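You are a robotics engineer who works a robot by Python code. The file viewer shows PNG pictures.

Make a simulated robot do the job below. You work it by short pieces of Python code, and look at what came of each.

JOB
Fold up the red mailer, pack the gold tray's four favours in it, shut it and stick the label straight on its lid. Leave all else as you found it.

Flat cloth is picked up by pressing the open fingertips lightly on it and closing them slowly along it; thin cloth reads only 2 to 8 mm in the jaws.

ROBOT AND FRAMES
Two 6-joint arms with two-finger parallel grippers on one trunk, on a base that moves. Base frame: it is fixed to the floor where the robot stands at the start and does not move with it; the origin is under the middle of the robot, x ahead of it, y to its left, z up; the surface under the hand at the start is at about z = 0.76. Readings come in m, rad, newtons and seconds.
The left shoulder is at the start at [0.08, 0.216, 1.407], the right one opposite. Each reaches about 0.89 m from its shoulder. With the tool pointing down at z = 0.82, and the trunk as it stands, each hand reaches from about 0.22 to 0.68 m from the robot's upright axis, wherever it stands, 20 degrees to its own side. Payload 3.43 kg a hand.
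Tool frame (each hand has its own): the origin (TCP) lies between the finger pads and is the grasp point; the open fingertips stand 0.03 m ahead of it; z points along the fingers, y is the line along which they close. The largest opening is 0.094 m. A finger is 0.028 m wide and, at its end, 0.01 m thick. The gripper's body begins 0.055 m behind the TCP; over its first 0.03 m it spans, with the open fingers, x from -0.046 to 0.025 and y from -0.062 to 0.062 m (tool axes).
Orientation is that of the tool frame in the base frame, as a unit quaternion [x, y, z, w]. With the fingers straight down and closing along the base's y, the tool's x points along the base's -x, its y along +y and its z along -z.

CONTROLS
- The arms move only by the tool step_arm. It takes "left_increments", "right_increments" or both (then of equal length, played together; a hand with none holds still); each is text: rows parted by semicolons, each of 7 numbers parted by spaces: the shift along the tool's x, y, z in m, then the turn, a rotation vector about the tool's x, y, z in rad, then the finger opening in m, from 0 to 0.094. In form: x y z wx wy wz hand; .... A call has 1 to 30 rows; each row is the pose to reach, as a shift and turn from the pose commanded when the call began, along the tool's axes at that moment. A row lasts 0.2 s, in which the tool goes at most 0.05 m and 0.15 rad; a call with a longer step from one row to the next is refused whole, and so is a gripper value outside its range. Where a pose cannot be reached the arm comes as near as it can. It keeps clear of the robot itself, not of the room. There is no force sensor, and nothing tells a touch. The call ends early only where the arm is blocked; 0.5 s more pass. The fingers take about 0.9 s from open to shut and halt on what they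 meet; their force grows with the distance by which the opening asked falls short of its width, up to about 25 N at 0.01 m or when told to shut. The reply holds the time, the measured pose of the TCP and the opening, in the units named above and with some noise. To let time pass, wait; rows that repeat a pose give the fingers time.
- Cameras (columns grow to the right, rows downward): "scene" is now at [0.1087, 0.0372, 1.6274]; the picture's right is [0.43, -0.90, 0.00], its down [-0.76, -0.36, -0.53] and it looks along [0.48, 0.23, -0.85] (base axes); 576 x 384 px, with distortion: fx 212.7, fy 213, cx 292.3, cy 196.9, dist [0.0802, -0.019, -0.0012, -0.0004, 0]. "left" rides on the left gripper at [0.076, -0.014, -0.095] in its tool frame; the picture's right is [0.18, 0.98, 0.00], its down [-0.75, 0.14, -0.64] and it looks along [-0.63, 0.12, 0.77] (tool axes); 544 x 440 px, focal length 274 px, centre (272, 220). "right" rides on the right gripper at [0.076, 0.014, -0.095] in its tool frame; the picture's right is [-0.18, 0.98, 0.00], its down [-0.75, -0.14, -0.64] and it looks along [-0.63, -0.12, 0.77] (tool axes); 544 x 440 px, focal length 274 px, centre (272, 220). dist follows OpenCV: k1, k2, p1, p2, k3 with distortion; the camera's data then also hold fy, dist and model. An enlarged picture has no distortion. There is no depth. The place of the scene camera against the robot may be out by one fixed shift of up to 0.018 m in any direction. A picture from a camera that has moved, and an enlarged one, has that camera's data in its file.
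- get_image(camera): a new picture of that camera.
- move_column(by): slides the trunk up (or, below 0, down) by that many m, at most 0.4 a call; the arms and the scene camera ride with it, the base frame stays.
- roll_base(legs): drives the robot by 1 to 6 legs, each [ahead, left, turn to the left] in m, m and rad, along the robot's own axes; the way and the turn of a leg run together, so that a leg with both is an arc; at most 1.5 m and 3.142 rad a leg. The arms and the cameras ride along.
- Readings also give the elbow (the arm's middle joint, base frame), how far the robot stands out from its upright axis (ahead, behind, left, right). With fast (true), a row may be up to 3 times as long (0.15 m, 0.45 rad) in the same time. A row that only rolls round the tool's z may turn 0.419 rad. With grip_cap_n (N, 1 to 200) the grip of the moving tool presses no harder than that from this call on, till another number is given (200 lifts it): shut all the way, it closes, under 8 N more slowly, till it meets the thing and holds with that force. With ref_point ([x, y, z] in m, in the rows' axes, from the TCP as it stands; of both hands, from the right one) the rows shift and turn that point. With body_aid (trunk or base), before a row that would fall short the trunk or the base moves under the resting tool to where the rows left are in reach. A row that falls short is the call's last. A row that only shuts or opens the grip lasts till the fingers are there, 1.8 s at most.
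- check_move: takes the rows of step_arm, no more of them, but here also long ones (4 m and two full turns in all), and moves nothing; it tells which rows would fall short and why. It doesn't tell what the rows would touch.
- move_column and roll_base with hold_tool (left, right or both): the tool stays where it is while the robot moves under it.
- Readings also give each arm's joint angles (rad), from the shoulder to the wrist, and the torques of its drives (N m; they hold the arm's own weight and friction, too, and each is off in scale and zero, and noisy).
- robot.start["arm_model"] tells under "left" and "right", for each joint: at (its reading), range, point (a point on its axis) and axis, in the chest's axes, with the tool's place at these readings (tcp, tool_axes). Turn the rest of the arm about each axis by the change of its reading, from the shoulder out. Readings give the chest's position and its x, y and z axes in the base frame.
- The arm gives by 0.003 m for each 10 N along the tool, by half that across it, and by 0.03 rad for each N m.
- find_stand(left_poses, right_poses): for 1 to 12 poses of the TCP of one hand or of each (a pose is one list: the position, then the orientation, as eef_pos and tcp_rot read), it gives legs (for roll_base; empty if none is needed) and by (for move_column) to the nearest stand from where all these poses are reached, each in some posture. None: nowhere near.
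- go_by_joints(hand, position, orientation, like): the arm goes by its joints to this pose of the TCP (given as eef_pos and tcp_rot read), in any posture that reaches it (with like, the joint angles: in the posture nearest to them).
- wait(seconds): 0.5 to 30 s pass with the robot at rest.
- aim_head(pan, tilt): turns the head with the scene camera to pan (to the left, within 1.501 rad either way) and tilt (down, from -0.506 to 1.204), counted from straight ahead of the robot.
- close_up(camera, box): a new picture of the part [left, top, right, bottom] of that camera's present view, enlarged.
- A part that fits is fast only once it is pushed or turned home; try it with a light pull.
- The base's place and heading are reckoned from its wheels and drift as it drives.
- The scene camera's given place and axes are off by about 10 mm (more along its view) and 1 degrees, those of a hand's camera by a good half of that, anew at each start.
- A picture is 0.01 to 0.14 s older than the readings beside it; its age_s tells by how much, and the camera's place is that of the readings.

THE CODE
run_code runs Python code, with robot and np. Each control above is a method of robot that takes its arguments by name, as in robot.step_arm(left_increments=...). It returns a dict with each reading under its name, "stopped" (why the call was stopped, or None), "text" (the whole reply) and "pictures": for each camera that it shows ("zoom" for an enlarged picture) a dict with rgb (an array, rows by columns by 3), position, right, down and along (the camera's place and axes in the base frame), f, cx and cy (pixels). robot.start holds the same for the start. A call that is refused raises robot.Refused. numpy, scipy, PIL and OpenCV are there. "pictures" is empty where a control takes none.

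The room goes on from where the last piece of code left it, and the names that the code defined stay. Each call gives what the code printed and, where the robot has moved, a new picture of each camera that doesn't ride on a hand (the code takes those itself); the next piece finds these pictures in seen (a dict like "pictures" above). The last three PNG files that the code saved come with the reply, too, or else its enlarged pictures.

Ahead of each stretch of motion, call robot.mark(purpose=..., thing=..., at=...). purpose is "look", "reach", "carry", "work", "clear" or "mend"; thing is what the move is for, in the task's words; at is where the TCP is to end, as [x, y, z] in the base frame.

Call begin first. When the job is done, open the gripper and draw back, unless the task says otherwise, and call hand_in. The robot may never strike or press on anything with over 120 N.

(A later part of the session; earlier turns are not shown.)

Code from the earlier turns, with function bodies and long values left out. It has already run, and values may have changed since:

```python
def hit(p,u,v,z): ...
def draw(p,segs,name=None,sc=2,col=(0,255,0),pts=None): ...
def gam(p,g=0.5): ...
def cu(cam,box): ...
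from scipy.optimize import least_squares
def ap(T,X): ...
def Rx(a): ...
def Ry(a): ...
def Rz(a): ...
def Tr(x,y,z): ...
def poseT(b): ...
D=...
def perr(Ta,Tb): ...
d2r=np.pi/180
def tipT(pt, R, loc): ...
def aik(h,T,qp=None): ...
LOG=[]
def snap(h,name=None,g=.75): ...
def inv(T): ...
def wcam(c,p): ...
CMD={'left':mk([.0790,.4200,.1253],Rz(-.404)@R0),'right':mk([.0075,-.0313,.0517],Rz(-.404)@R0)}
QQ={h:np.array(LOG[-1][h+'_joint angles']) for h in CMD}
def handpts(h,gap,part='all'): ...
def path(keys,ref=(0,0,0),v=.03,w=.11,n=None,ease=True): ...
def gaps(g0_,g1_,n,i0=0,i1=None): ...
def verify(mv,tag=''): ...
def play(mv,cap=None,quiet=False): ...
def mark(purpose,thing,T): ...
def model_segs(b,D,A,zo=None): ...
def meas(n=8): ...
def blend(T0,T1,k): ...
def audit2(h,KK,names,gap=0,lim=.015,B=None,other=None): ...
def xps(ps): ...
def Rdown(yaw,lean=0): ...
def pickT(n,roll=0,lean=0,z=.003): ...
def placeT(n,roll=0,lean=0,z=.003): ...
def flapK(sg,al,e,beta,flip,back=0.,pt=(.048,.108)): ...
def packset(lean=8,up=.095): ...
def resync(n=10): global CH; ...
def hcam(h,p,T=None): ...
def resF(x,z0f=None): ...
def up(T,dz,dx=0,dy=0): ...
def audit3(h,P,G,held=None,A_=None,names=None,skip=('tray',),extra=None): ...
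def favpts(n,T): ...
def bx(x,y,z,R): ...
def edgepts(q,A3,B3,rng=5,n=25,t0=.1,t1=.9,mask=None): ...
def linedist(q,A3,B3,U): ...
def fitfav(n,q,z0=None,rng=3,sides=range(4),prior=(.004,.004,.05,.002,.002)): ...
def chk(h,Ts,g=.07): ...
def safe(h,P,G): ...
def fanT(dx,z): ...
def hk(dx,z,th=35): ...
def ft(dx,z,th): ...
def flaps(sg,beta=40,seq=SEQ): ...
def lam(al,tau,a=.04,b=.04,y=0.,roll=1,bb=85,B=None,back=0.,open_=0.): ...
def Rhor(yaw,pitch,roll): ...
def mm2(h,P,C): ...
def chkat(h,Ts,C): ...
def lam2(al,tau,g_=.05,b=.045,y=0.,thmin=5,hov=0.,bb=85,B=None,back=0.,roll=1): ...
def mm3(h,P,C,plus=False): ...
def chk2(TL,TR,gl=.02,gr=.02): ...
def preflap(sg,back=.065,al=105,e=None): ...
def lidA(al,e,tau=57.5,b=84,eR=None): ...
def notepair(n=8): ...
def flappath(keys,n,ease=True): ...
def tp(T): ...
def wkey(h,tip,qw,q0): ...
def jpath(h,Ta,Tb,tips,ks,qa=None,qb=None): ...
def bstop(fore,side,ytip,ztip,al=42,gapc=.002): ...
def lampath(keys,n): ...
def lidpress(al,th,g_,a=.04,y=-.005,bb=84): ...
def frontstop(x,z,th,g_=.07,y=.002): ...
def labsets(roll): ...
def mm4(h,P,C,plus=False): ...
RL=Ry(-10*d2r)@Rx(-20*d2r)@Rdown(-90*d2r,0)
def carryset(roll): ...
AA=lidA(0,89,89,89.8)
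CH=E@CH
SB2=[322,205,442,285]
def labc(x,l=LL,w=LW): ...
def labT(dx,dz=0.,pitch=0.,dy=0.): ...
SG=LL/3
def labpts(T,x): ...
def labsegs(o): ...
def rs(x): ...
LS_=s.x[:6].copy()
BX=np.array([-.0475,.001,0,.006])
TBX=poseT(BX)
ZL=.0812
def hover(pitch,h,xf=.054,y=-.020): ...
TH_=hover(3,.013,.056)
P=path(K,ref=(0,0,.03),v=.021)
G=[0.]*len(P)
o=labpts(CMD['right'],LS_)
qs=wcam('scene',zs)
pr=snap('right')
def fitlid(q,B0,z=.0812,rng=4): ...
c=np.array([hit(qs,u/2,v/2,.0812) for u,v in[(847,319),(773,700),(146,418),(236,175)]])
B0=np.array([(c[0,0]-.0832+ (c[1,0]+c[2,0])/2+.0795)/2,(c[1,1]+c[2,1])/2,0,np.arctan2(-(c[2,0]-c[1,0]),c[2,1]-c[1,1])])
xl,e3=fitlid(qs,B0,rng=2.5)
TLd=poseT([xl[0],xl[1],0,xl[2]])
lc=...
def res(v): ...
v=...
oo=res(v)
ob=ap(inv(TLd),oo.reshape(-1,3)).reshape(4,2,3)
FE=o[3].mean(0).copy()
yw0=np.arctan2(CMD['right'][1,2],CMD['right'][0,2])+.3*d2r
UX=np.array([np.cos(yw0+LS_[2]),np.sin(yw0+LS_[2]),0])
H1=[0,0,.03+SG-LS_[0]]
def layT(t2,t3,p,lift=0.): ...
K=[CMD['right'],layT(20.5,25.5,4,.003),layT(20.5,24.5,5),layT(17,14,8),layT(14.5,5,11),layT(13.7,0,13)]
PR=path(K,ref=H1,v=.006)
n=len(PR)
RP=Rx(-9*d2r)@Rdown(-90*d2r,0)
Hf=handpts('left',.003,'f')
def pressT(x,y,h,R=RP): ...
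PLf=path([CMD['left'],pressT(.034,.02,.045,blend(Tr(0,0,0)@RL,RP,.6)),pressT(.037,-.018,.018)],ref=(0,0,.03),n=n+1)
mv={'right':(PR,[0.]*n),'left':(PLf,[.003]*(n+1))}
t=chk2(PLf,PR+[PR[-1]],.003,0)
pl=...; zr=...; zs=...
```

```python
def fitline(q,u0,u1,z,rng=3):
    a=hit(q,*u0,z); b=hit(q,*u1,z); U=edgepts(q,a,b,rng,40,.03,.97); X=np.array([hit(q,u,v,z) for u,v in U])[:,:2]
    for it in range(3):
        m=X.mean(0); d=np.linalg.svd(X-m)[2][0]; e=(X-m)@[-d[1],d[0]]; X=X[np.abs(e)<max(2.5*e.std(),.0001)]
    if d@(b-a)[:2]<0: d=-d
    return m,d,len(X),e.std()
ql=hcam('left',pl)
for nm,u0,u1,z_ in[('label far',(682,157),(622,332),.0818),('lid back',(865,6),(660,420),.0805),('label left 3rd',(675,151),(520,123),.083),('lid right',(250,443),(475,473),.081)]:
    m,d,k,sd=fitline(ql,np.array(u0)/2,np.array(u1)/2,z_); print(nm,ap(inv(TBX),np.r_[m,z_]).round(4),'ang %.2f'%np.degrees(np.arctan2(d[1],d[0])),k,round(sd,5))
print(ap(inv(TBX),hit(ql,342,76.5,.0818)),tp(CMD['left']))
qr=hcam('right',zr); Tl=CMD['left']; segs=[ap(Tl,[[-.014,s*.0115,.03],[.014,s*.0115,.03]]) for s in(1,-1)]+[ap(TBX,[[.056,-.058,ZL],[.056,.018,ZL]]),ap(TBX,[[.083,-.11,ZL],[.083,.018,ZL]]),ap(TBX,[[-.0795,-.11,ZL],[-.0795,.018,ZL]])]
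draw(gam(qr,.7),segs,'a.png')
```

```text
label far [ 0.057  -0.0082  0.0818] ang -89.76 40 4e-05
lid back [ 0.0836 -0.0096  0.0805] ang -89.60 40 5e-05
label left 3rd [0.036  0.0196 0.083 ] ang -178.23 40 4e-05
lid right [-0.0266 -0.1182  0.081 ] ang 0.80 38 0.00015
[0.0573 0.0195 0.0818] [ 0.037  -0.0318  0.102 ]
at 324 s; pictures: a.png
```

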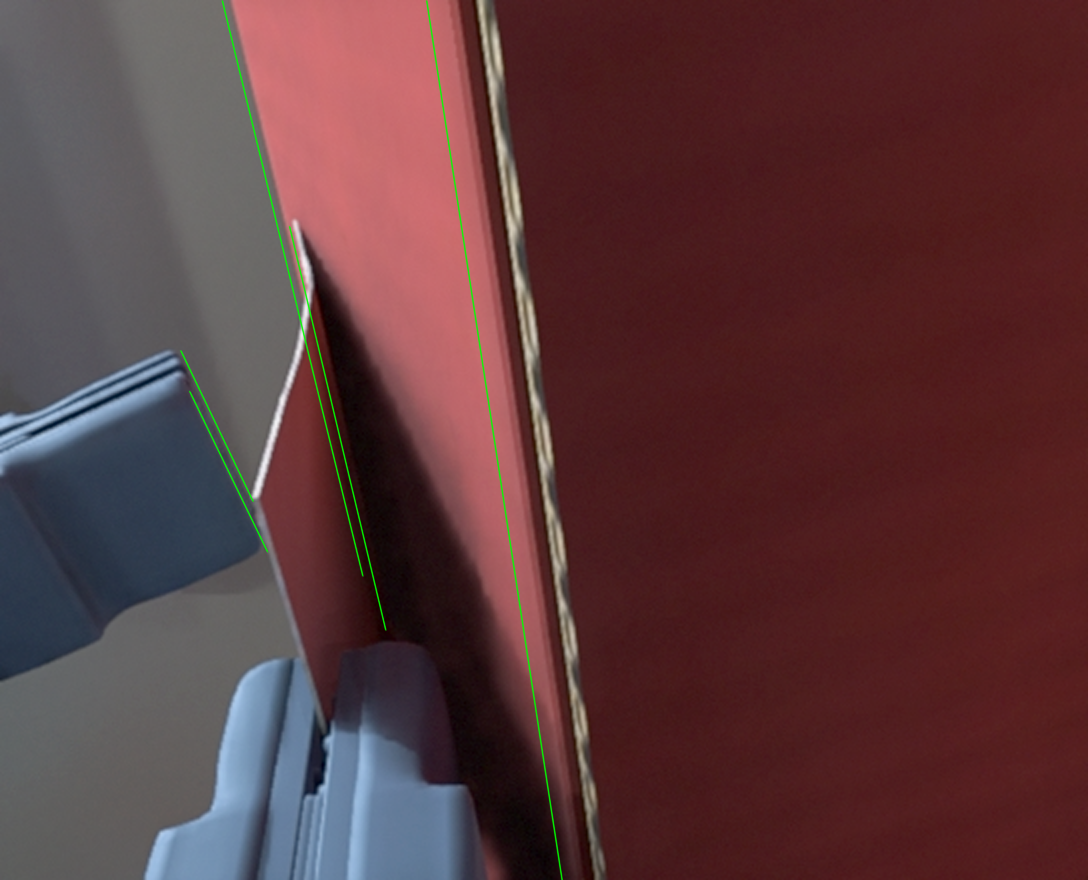

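```python
r0=LOG[-1]
P=path([CMD['left'],pressT(.037,-.018,.004),pressT(.037,-.018,-.003)],ref=(0,0,.03),v=.005)
mark('work','label',P[-1]); r=play({'left':(P,[.003]*len(P))})
print(perr(CMD['left'],meas(10)['left']).round(4),np.array(r['left_joint torques'])-np.array(r0['left_joint torques']))
pl=snap('left'); draw(gam(pl,.9),[],'b.png')
zr=cu('right',[170,20,420,222]); draw(gam(hcam('right',zr),.7),segs[2:],'c.png')
```

```text
t 325.5 trunk [-0.739, 0.101]
  left cmd [-0.0103 -0.0259  0.1106] err mm [-1.9 -0.4  1.5] rot [-0.    -0.005  0.001] gap 0.0029 tq [0.09, 17.67, 0.17, 6.26, 0.02, 0.37, -0.07]
  right cmd [-0.1199 -0.0196  0.1025] err mm [0.2 2.3 1.2] rot [-0.001 -0.    -0.001] gap 0.0002 tq [0.01, 1.35, 0.25, 10.1, -0.86, 0.11, -0.02]
[-0.0013  0.0015  0.0017  0.0002 -0.0028  0.0026] [-0.55 -0.28  0.02 -1.44 -0.2   0.19  0.  ]
at 325 s; pictures: scene, b.png, c.png
```

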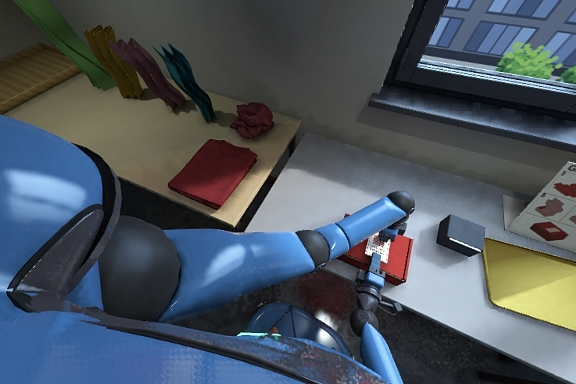

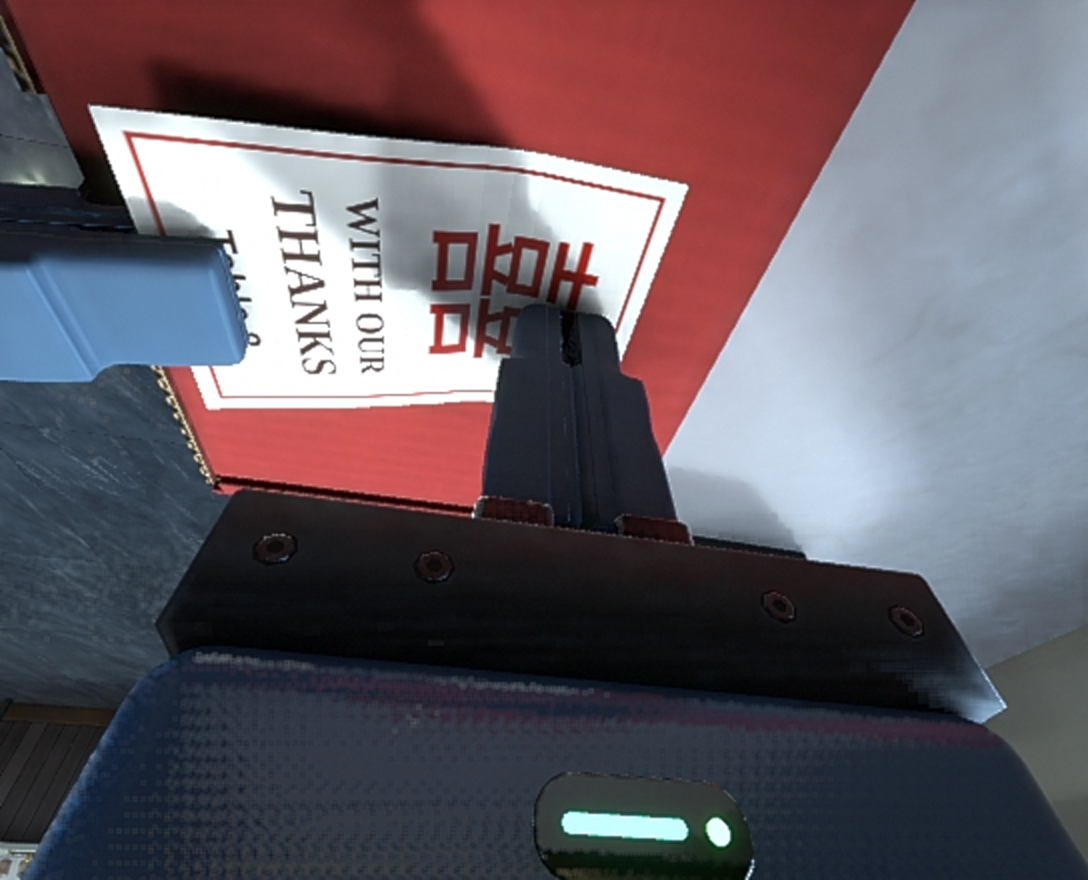

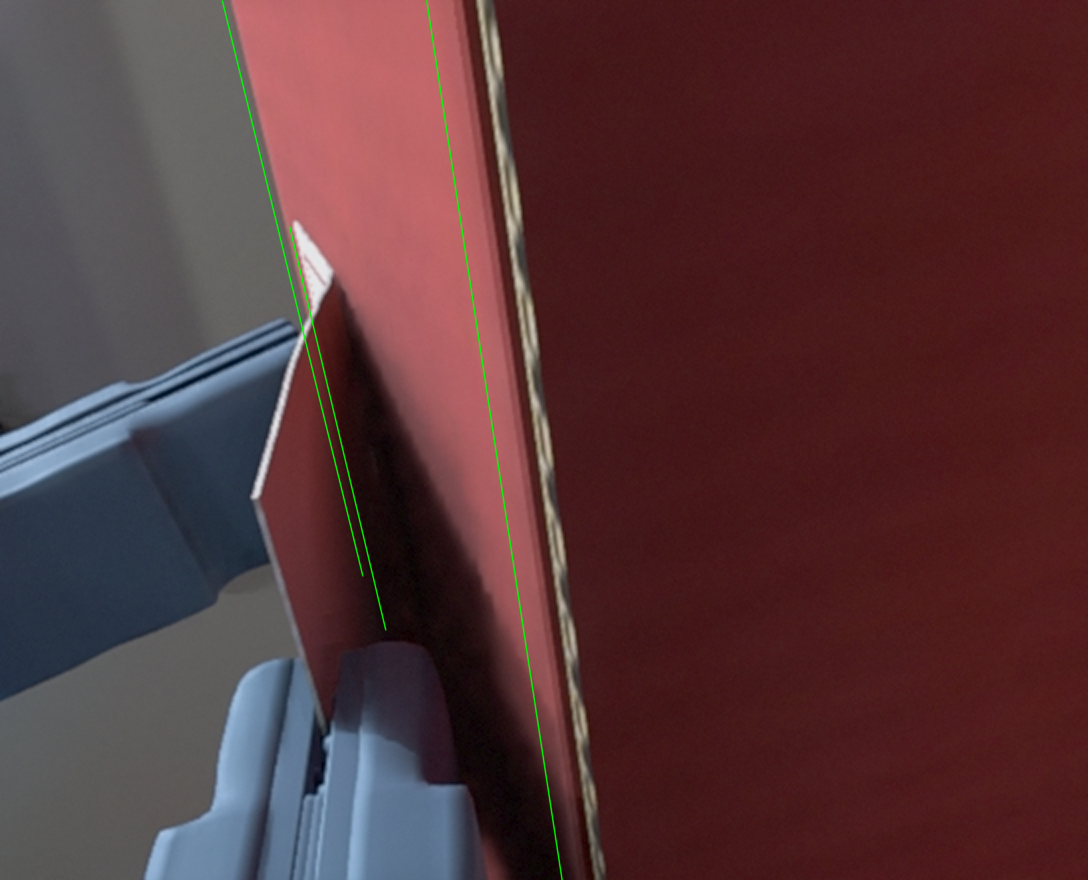

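```python
T0=CMD['right'].copy(); TL=pressT(.037,-.018,-.0045)
TE=bx(-.105,-.135,.145,Rhor(.05,5,1))
PR=path([T0,up(T0@Tr(0,0,-.012),.002),up(T0@Tr(0,0,-.03),.006),bx(-.088,-.055,.122,Rhor(.02,10,1)),TE],ref=(0,0,.03),v=.014); n=len(PR); GR=gaps(.0065,.04,n,3,n-1)
verify({'right':(PR,GR)}); audit3('right',PR,GR,names=['LID','F','OR']); print(GR)
if safe('right',PR,GR):
    r=play({'left':([TL],[.003])},quiet=True)
    mark('clear','label',TE); r=play({'right':([T0],[.0065])},quiet=True); r=play({'right':(PR,GR)})
    pl=snap('left'); draw(gam(pl,.9),[],'b.png')
    zr=snap('right'); draw(gam(zr,.7),[],'c.png')
```

```text
right rows 14 step [0.0155 0.0225] margin 0.16 j5 row2 dq 0.44 zmin 0.0720
 arm-arm 0.063 row 0
{('fing', 'F'): (0.006, 0), ('fing', 'LID'): (0.005, 0)}
[0.0065, 0.0065, 0.0065, np.float64(0.009850000000000001), np.float64(0.0132), np.float64(0.01655), np.float64(0.0199), np.float64(0.02325), np.float64(0.0266), np.float64(0.029949999999999997), np.float64(0.0333), np.float64(0.03665), np.float64(0.04), 0.04]
CHECK 0 right hand would fall short: row 14 (row 14: the arm would meet the robot's body; short by 0.008 m and 0.0 rad; the last pose is in reach with the trunk moved by 0.1 m; with body_aid the robot looks for a place from which the rows are in reach)
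at 325 s; pictures: scene
```

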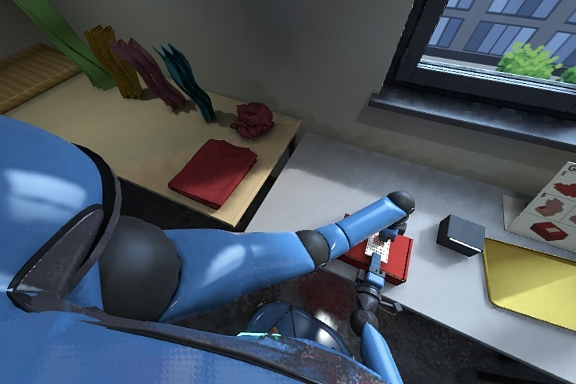

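```python
TE=bx(-.065,-.19,.15,Rhor(.0,0,1))
PR=path([T0,up(T0@Tr(0,0,-.012),.002),up(T0@Tr(0,0,-.028),.007),bx(-.078,-.06,.125,Rhor(.01,6,1)),bx(-.072,-.125,.142,Rhor(0,1,1)),TE],ref=(0,0,.03),v=.016); n=len(PR); GR=gaps(.0065,.04,n,3,12)
verify({'right':(PR,GR)}); audit3('right',PR,GR,names=['LID','F','OR'])
if safe('right',PR,GR):
    r=play({'left':([TL],[.003])},quiet=True)
    mark('clear','label',TE); r=play({'right':([T0],[.0065])},quiet=True); r=play({'right':(PR,GR)})
    pl=snap('left'); draw(gam(pl,.9),[],'b.png')
    zr=snap('right'); draw(gam(zr,.7),[],'c.png')
```

```text
right rows 16 step [0.0165 0.0509] margin 0.15 j5 row2 dq 0.29 zmin 0.0724
 arm-arm 0.063 row 0
{('fing', 'F'): (0.006, 0), ('fing', 'OR'): (0.029, 11), ('fing', 'LID'): (0.005, 0)}
CHECK 0 right hand would fall short: row 13, 14, 15, 16 (row 13: the arm would meet the robot's body; short by 0.003 m and 0.0 rad; the last pose is in reach with the trunk moved by 0.1 m; with body_aid the robot looks for a place from which the rows are in reach)
at 325 s; pictures: scene
```

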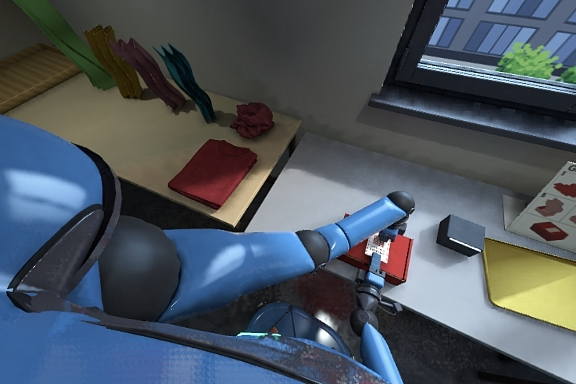

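```python
TE=bx(-.02,-.2,.15,Rhor(.0,0,1))
PR=path([T0,up(T0@Tr(0,0,-.012),.002),up(T0@Tr(0,0,-.028),.007),bx(-.071,-.058,.125,Rhor(.01,6,1)),bx(-.05,-.125,.142,Rhor(0,1,1)),TE],ref=(0,0,.03),v=.016); n=len(PR); GR=gaps(.0065,.04,n,3,13)
verify({'right':(PR,GR)}); audit3('right',PR,GR,names=['LID','F','OR']); print([tp(T).round(3).tolist() for T in PR[:8]])
if safe('right',PR,GR):
    r=play({'left':([TL],[.003])},quiet=True)
    mark('clear','label',TE); r=play({'right':([T0],[.0065])},quiet=True); r=play({'right':(PR,GR)})
    pl=snap('left'); draw(gam(pl,.9),[],'b.png')
    zr=snap('right'); draw(gam(zr,.7),[],'c.png')
```

```text
right rows 18 step [0.016  0.0502] margin 0.15 j5 row2 dq 0.26 zmin 0.0722
 arm-arm 0.063 row 7
{('fing', 'F'): (0.006, 0), ('fing', 'OR'): (0.028, 9), ('fing', 'LID'): (0.005, 0)}
[[-0.052, -0.02, 0.099], [-0.063, -0.02, 0.104], [-0.071, -0.02, 0.109], [-0.071, -0.027, 0.115], [-0.071, -0.041, 0.12], [-0.071, -0.057, 0.125], [-0.07, -0.069, 0.129], [-0.067, -0.083, 0.133]]
CHECK 0 right hand would fall short: row 17, 18 (row 17: the arm would meet the robot's body; short by 0.012 m and 0.0 rad; the last pose is in reach with the trunk moved by 0.05 m; with body_aid the robot looks for a place from which the rows are in reach)
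at 325 s; pictures: scene
```

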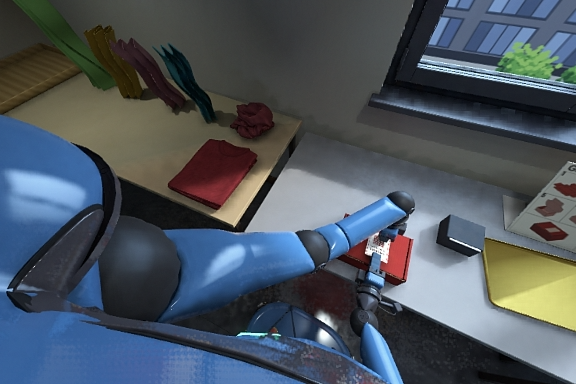

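```python
TE=bx(-.06,-.115,.148,Rhor(.0,2,1))
PR=path([T0,up(T0@Tr(0,0,-.012),.002),up(T0@Tr(0,0,-.028),.007),bx(-.071,-.058,.127,Rhor(.01,6,1)),TE],ref=(0,0,.03),v=.016); n=len(PR); GR=gaps(.0065,.04,n,3,n-1)
verify({'right':(PR,GR)}); audit3('right',PR,GR,names=['LID','F','OR'])
if safe('right',PR,GR):
    r=play({'left':([TL],[.003])},quiet=True)
    mark('clear','label',TE); r=play({'right':([T0],[.0065])},quiet=True); r=play({'right':(PR,GR)})
    pl=snap('left'); draw(gam(pl,.9),[],'b.png')
    zr=snap('right'); draw(gam(zr,.7),[],'c.png')
```

```text
right rows 11 step [0.0164 0.0539] margin 0.15 j5 row2 dq 0.22 zmin 0.0722
 arm-arm 0.062 row 6
{('fing', 'F'): (0.006, 0), ('fing', 'LID'): (0.005, 0)}
t 330.0 trunk [-0.739, 0.101]
  left cmd [-0.0103 -0.0259  0.1091] err mm [-1.8 -0.5  2.6] rot [-0.001 -0.007  0.004] gap 0.0026 tq [-0.06, 16.35, -0.05, 5.95, 0.09, 0.53, -0.08]
  right cmd [-0.1368 -0.1145  0.149 ] err mm [ 0.3 -0.6 -0.6] rot [ 0.005  0.002 -0.003] gap 0.0396 tq [-0.48, -0.37, 0.05, 11.3, 0.08, 0.87, -0.07]
at 330 s; pictures: scene, b.png, c.png
```

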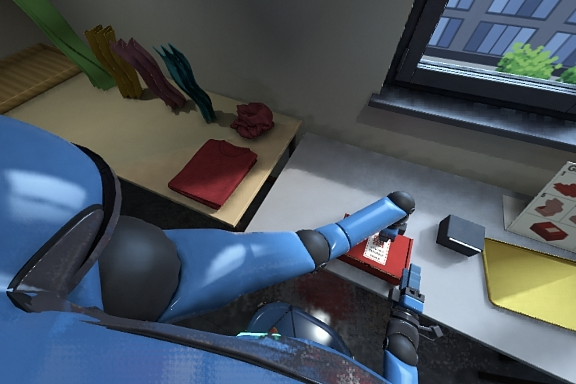

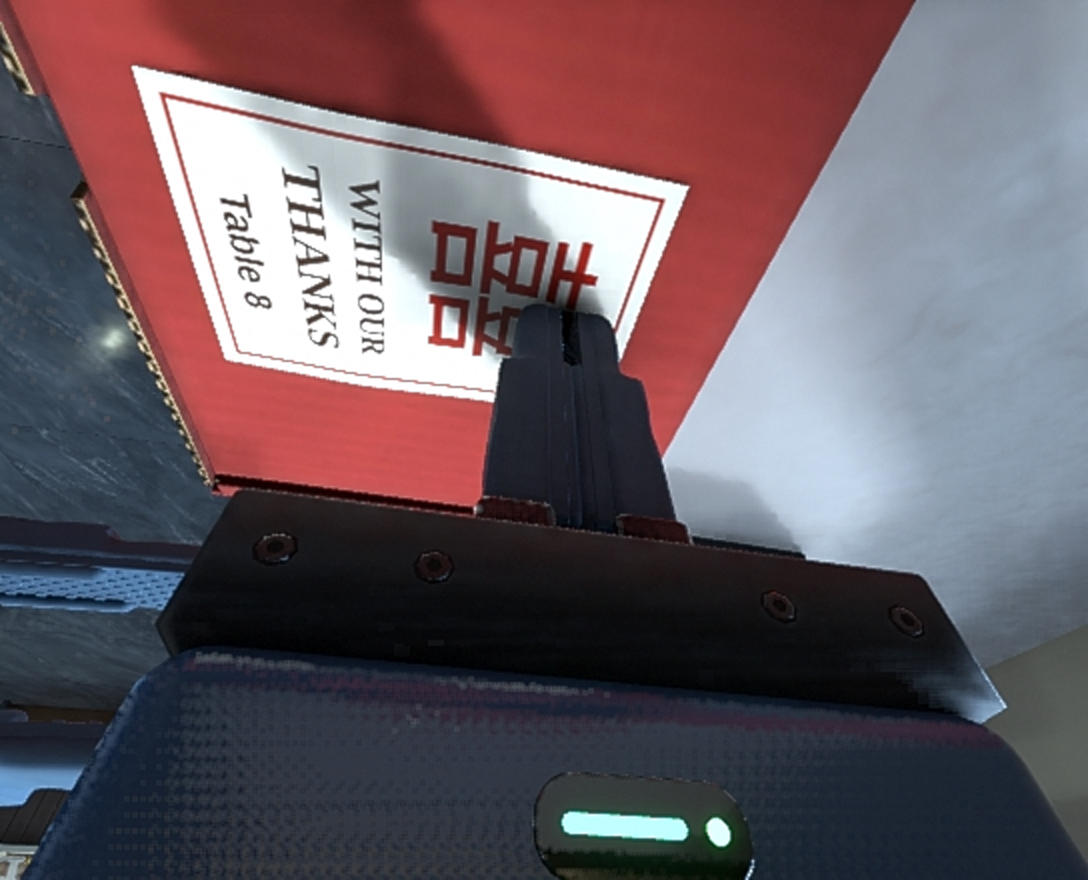

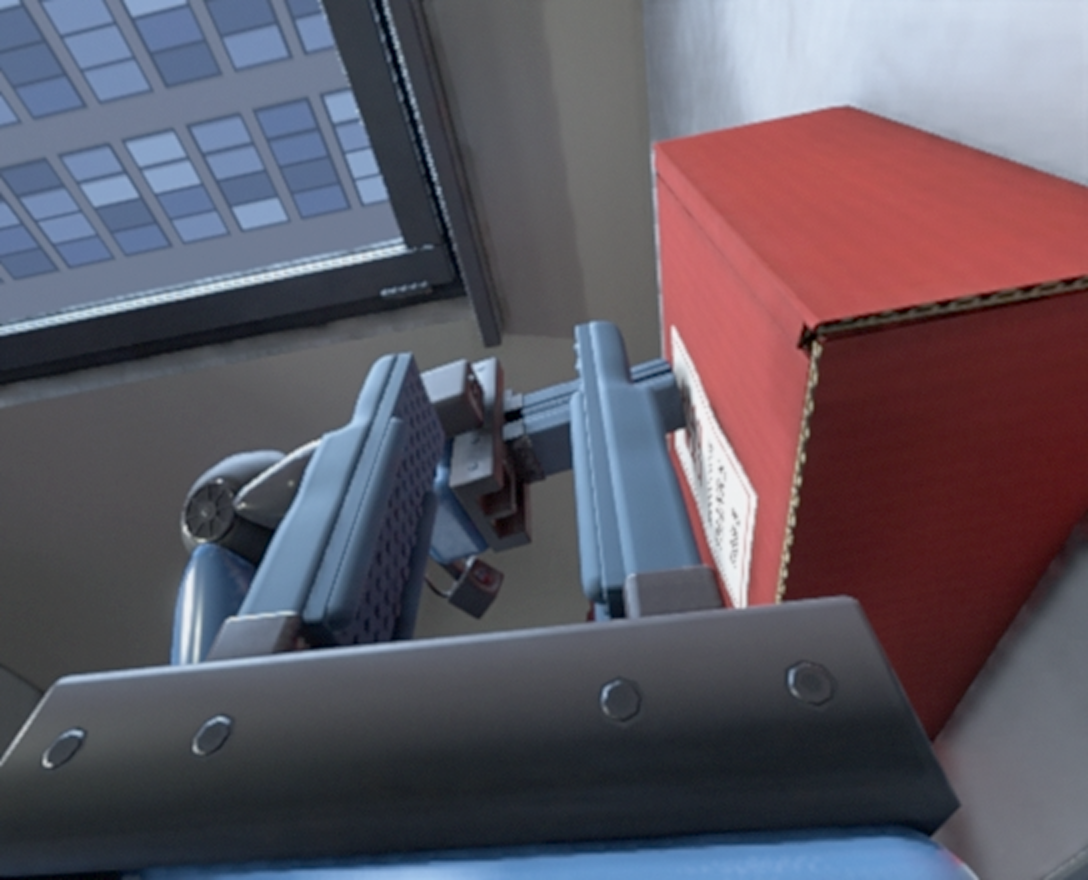

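```python
def hop(T0,x0,x1,h):
    return path([T0,pressT(x0-.003,-.0185,.005),pressT(x1+.004,-.0185,.006),pressT(x1,-.0185,-.001),pressT(x1,-.0185,h)],ref=(0,0,.03),v=.0085)
P1=hop(CMD['left'],.037,-.002,-.006); P2=hop(P1[-1],-.002,-.039,-.007)
verify({'left':(P1+P2,[.003]*len(P1+P2))})
if safe('left',P1+P2,None):
    mark('work','label',P2[-1])
    for P in(P1,P2):
        r=play({'left':(P,[.003]*len(P))}); print(perr(CMD['left'],meas(8)['left']).round(4))
        draw(gam(snap('left'),.9),[],'a.png' if P is P1 else 'b.png')
    draw(gam(cu('right',[300,130,460,260]),.7),[],'c.png')
```

```text
left rows 18 step [0.0088 0.    ] margin 0.44 j4 row14 dq 0.04 zmin 0.0748
 arm-arm 0.041 row 17
t 332.2 trunk [-0.739, 0.101]
  left cmd [-0.0493 -0.0266  0.1076] err mm [-2.4  0.2  3.3] rot [ 0.001 -0.006  0.002] gap 0.0028 tq [0.43, 15.29, 0.06, 5.7, 0.22, 0.34, -0.11]
  right cmd [-0.1368 -0.1145  0.149 ] err mm [ 0.5 -0.3 -0.7] rot [ 0.003  0.002 -0.002] gap 0.0396 tq [-0.21, -0.69, -0.05, 10.27, -0.1, 0.85, -0.05]
[-0.0007  0.0007  0.0023  0.0005 -0.0043  0.0023]
t 334.4 trunk [-0.739, 0.101]
  left cmd [-0.0863 -0.0269  0.1066] err mm [-3.4 -1.2  3.4] rot [ 0.    -0.009  0.005] gap 0.0028 tq [-0.17, 13.69, 0.09, 5.7, 0.11, 0.27, -0.07]
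  right cmd [-0.1368 -0.1145  0.149 ] err mm [ 0.3 -0.4 -0.6] rot [ 0.004 -0.    -0.005] gap 0.0396 tq [-0.35, 0.14, 0.07, 10.02, -0.04, 0.87, 0.0]
[-0.0014  0.0001  0.0021 -0.0014 -0.005   0.0031]
at 334 s; pictures: scene, a.png, b.png, c.png
```

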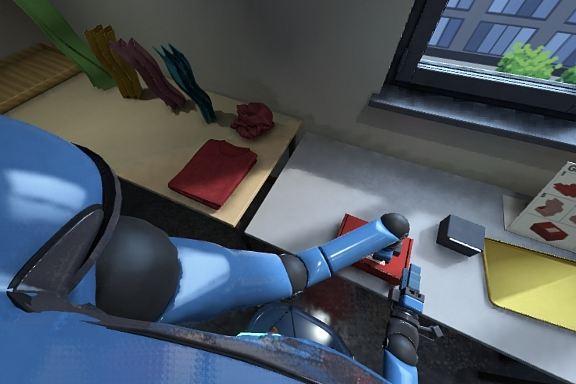

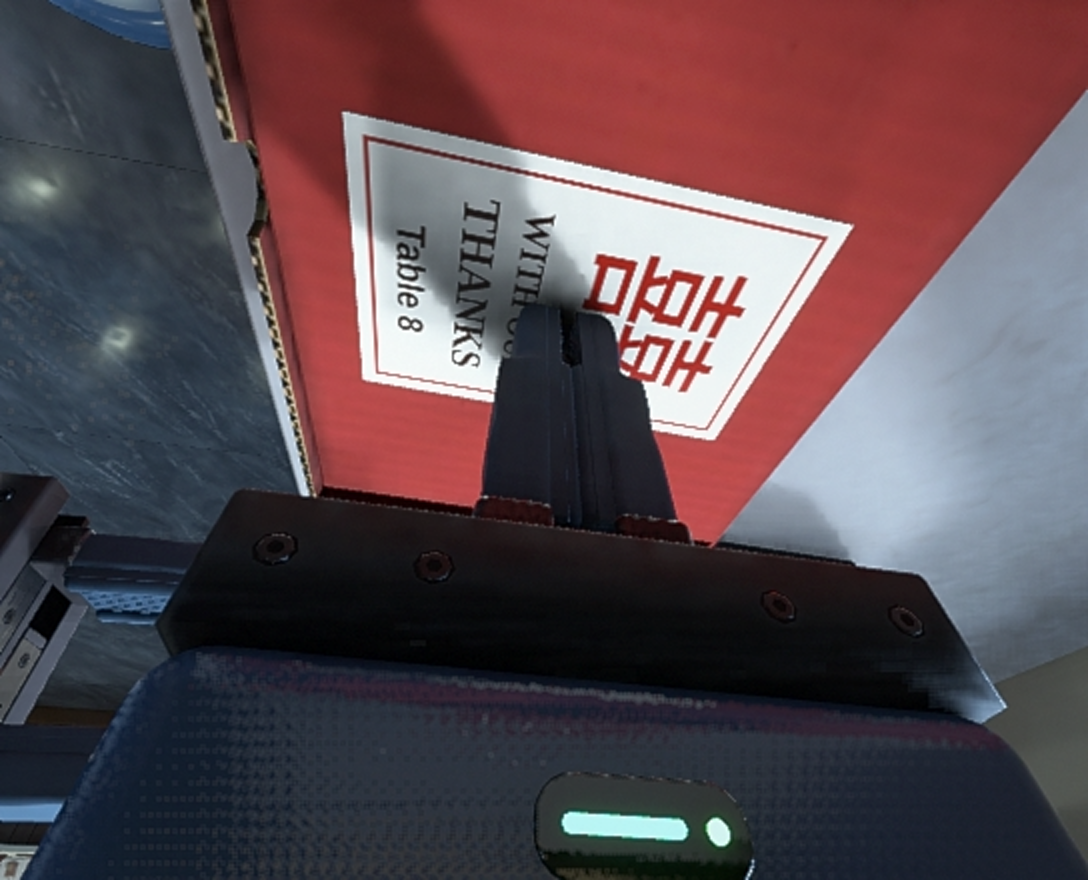

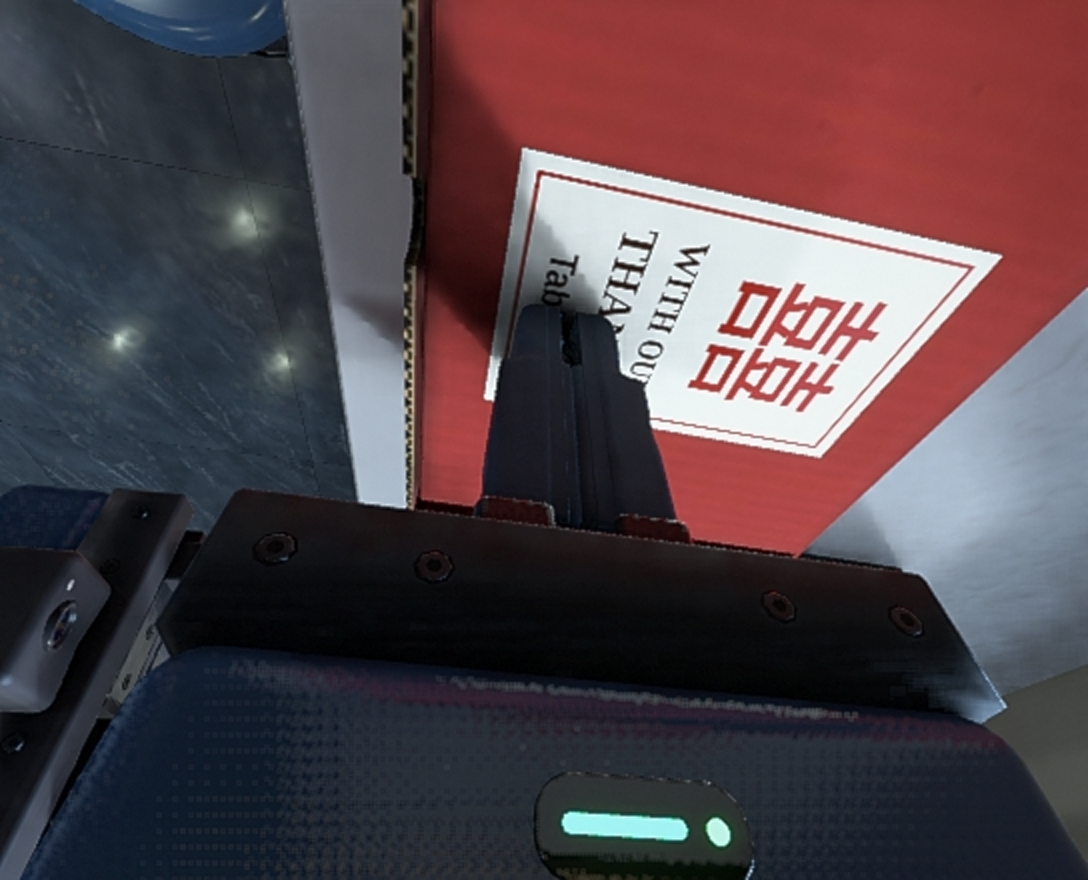

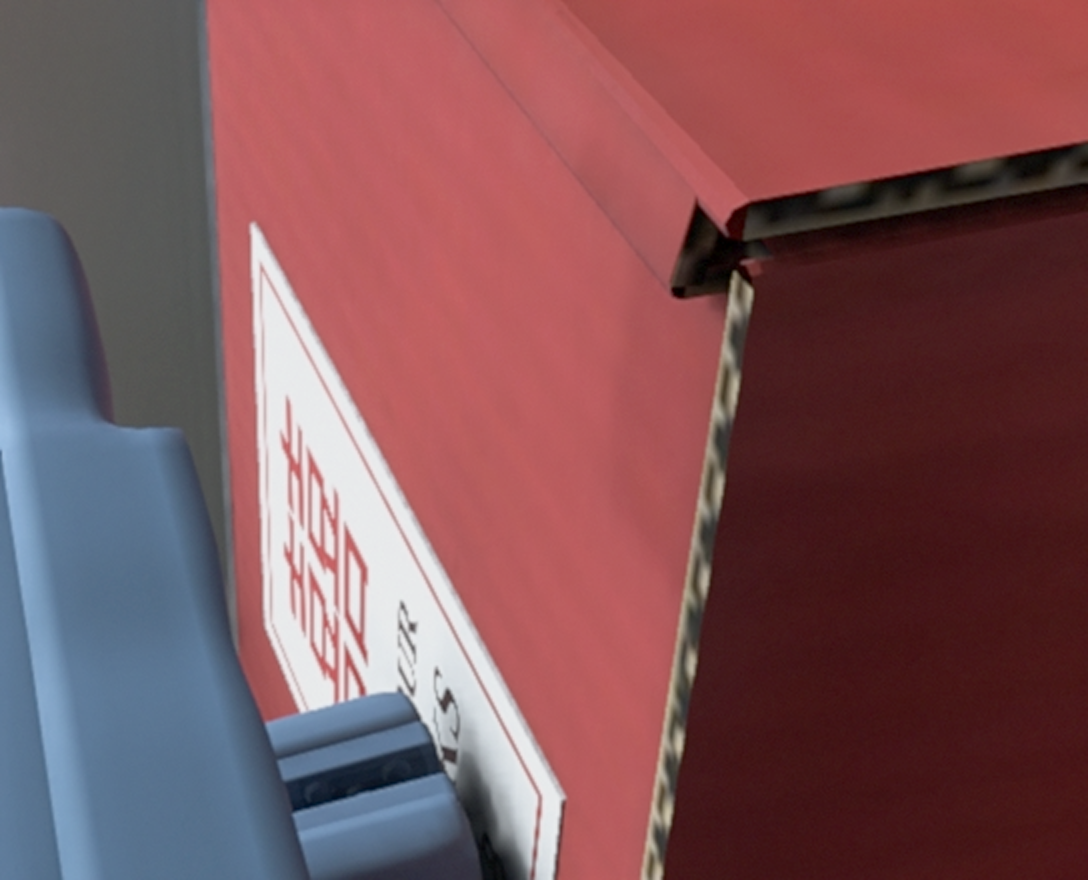

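```python
RS=Ry(-1.4*d2r)@RP   # lid slopes down toward the front
def press2(x,h,y=-.0185):
    Rw=TBX[:3,:3]@RS[:3,:3]; return tipT(ap(TBX,[x,y,ZL+.0006+h]),Rw,[.014,0,.03])
print('slope check',ap(inv(TBX),ap(press2(.0185,0),[[.014,.019,.03],[.014,-.019,.03],[-.014,0,.03]])).round(4))
Ta=pressT(-.039,-.0185,-.0095)
P=path([Ta,pressT(-.036,-.0185,.006),press2(.013,.008),press2(.0185,0.),press2(.0185,-.0095)],ref=(0,0,.03),v=.0085); n=len(P); G=gaps(.003,.03,n,2,5)
verify({'left':(P,G)})
if safe('left',P,None):
    r=play({'left':([Ta,Ta],[.003]*2)}); r=play({'left':(P+[P[-1]],G+[.03])}); print(perr(CMD['left'],meas(8)['left']).round(4))
    draw(gam(snap('left'),.9),[],'a.png'); draw(gam(cu('right',[300,130,460,260]),.7),[],'c.png')
```

```text
slope check [[ 0.0375 -0.0185  0.0823]
 [-0.0005 -0.0185  0.0813]
 [ 0.0184 -0.0462  0.0862]]
 left rows 13 step [0.0092 0.0055] margin 0.44 j4 row2 dq 0.04 zmin 0.0717
 arm-arm 0.041 row 0
t 335.0 trunk [-0.739, 0.101]
  left cmd [-0.0863 -0.0269  0.1041] err mm [-3.3 -1.3  5.8] rot [-0.001 -0.01   0.002] gap 0.0027 tq [-0.25, 11.34, 0.18, 3.94, 0.0, 0.32, -0.04]
  right cmd [-0.1368 -0.1145  0.149 ] err mm [-0.9  0.3 -0.6] rot [ 0.004 -0.    -0.005] gap 0.0396 tq [0.22, -0.14, 0.08, 10.22, -0.06, 0.89, -0.01]
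t 337.8 trunk [-0.739, 0.101]
  left cmd [-0.0296 -0.0265  0.1041] err mm [-3.   0.5  6.5] rot [ 0.002 -0.002  0.003] gap 0.03 tq [-1.14, 11.94, 0.29, 3.36, 0.21, 0.5, 0.02]
  right cmd [-0.1368 -0.1145  0.149 ] err mm [-1.1  0.6 -0.4] rot [ 0.003  0.001 -0.002] gap 0.0396 tq [-0.29, 0.13, 0.14, 10.1, 0.03, 0.93, 0.03]
[-0.0002  0.0021  0.0067  0.0013 -0.0026  0.0026]
at 338 s; pictures: scene, a.png, c.png
```

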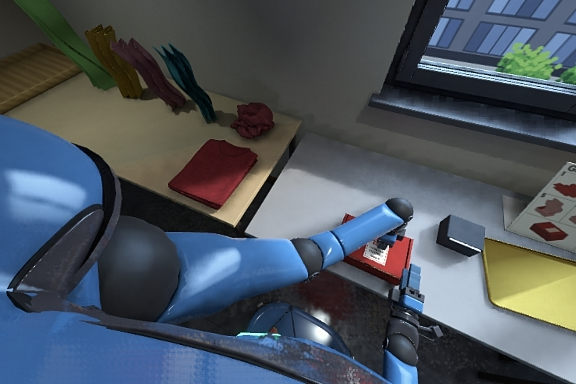

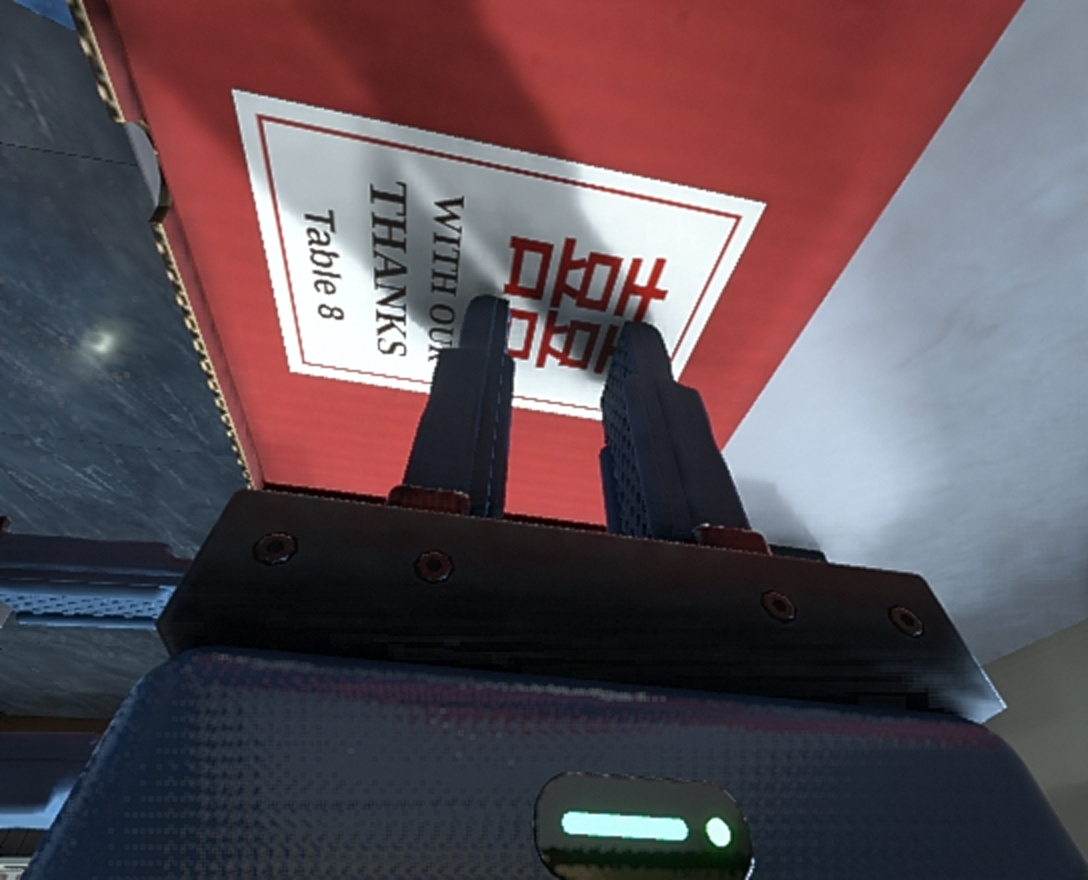

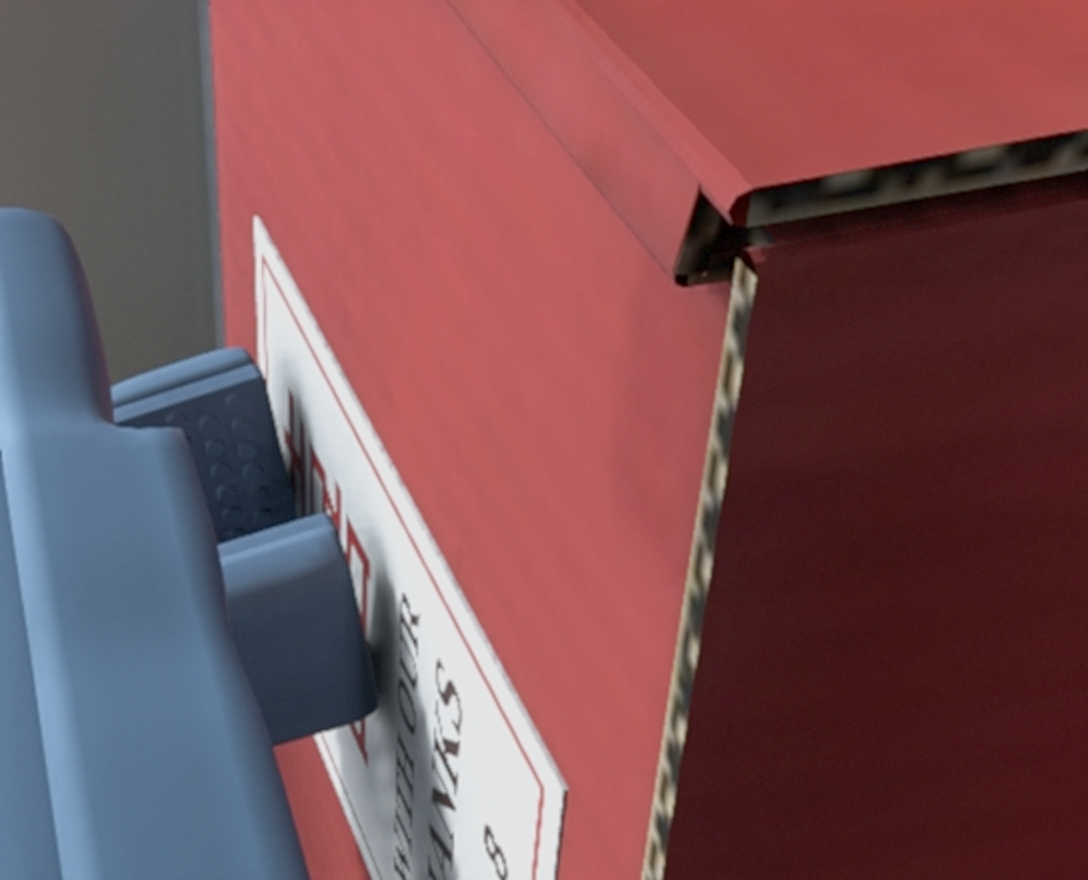

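```python
T0=CMD['left'].copy(); TEL=bx(-.02,.24,.18,Ry(-18*d2r)@Rx(-15*d2r)@Rdown(-70*d2r,0))
PLf=path([T0,up(T0,.018),bx(.012,.04,.14,blend(T0,TEL,.3)[:3,:3]),TEL],ref=(0,0,.03),v=.028); n=len(PLf); GL=gaps(.03,.08,n,3,n-2)
T1=CMD['right'].copy(); TER=bx(.04,-.25,.21,Rhor(0,-3,1))
PR=path([T1,bx(-.015,-.165,.185,Rhor(0,-2,1)),TER],ref=(0,0,.03),n=n); GR=gaps(.04,.08,n,3,n-2)
mv={'left':(PLf,GL),'right':(PR,GR)}; verify(mv); t=chk2(PLf,PR,.08,.08); print(t); audit3('right',PR,GR,names=['LID','F','OR'],skip=('label',))
if 'every row' in t:
    mark('clear','mailer and label',TEL); r=play(mv)
    zs=cu('scene',SB2); draw(gam(zs,.9),[],'a.png'); draw(gam(snap('left'),.8),[],'b.png')
    ps=robot.get_image(camera='scene')['pictures']['scene']; draw(gam(ps,.8),[],'c.png')
```

```text
left rows 14 step [0.0279 0.0449] margin 0.28 j4 row10 dq 0.14 zmin 0.0890
 right rows 14 step [0.0146 0.0137] margin 0.63 j1 row0 dq 0.15 zmin 0.1086
 arm-arm 0.063 row 0
every row is in reach
{}
t 341.7 trunk [-0.739, 0.101]
  left cmd [-0.0779  0.2486  0.2076] err mm [-2.2 -0.2 -1.5] rot [ 0.002 -0.002 -0.002] gap 0.08 tq [-0.08, 7.82, 0.16, 7.37, 0.25, 0.38, -0.04]
  right cmd [-0.036  -0.2489  0.2084] err mm [ 1.1 -1.1 -0.4] rot [-0.001  0.003  0.002] gap 0.0804 tq [-0.57, 4.72, -0.21, 11.88, 0.62, 0.23, 0.02]
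at 342 s; pictures: scene, a.png, b.png, c.png
```

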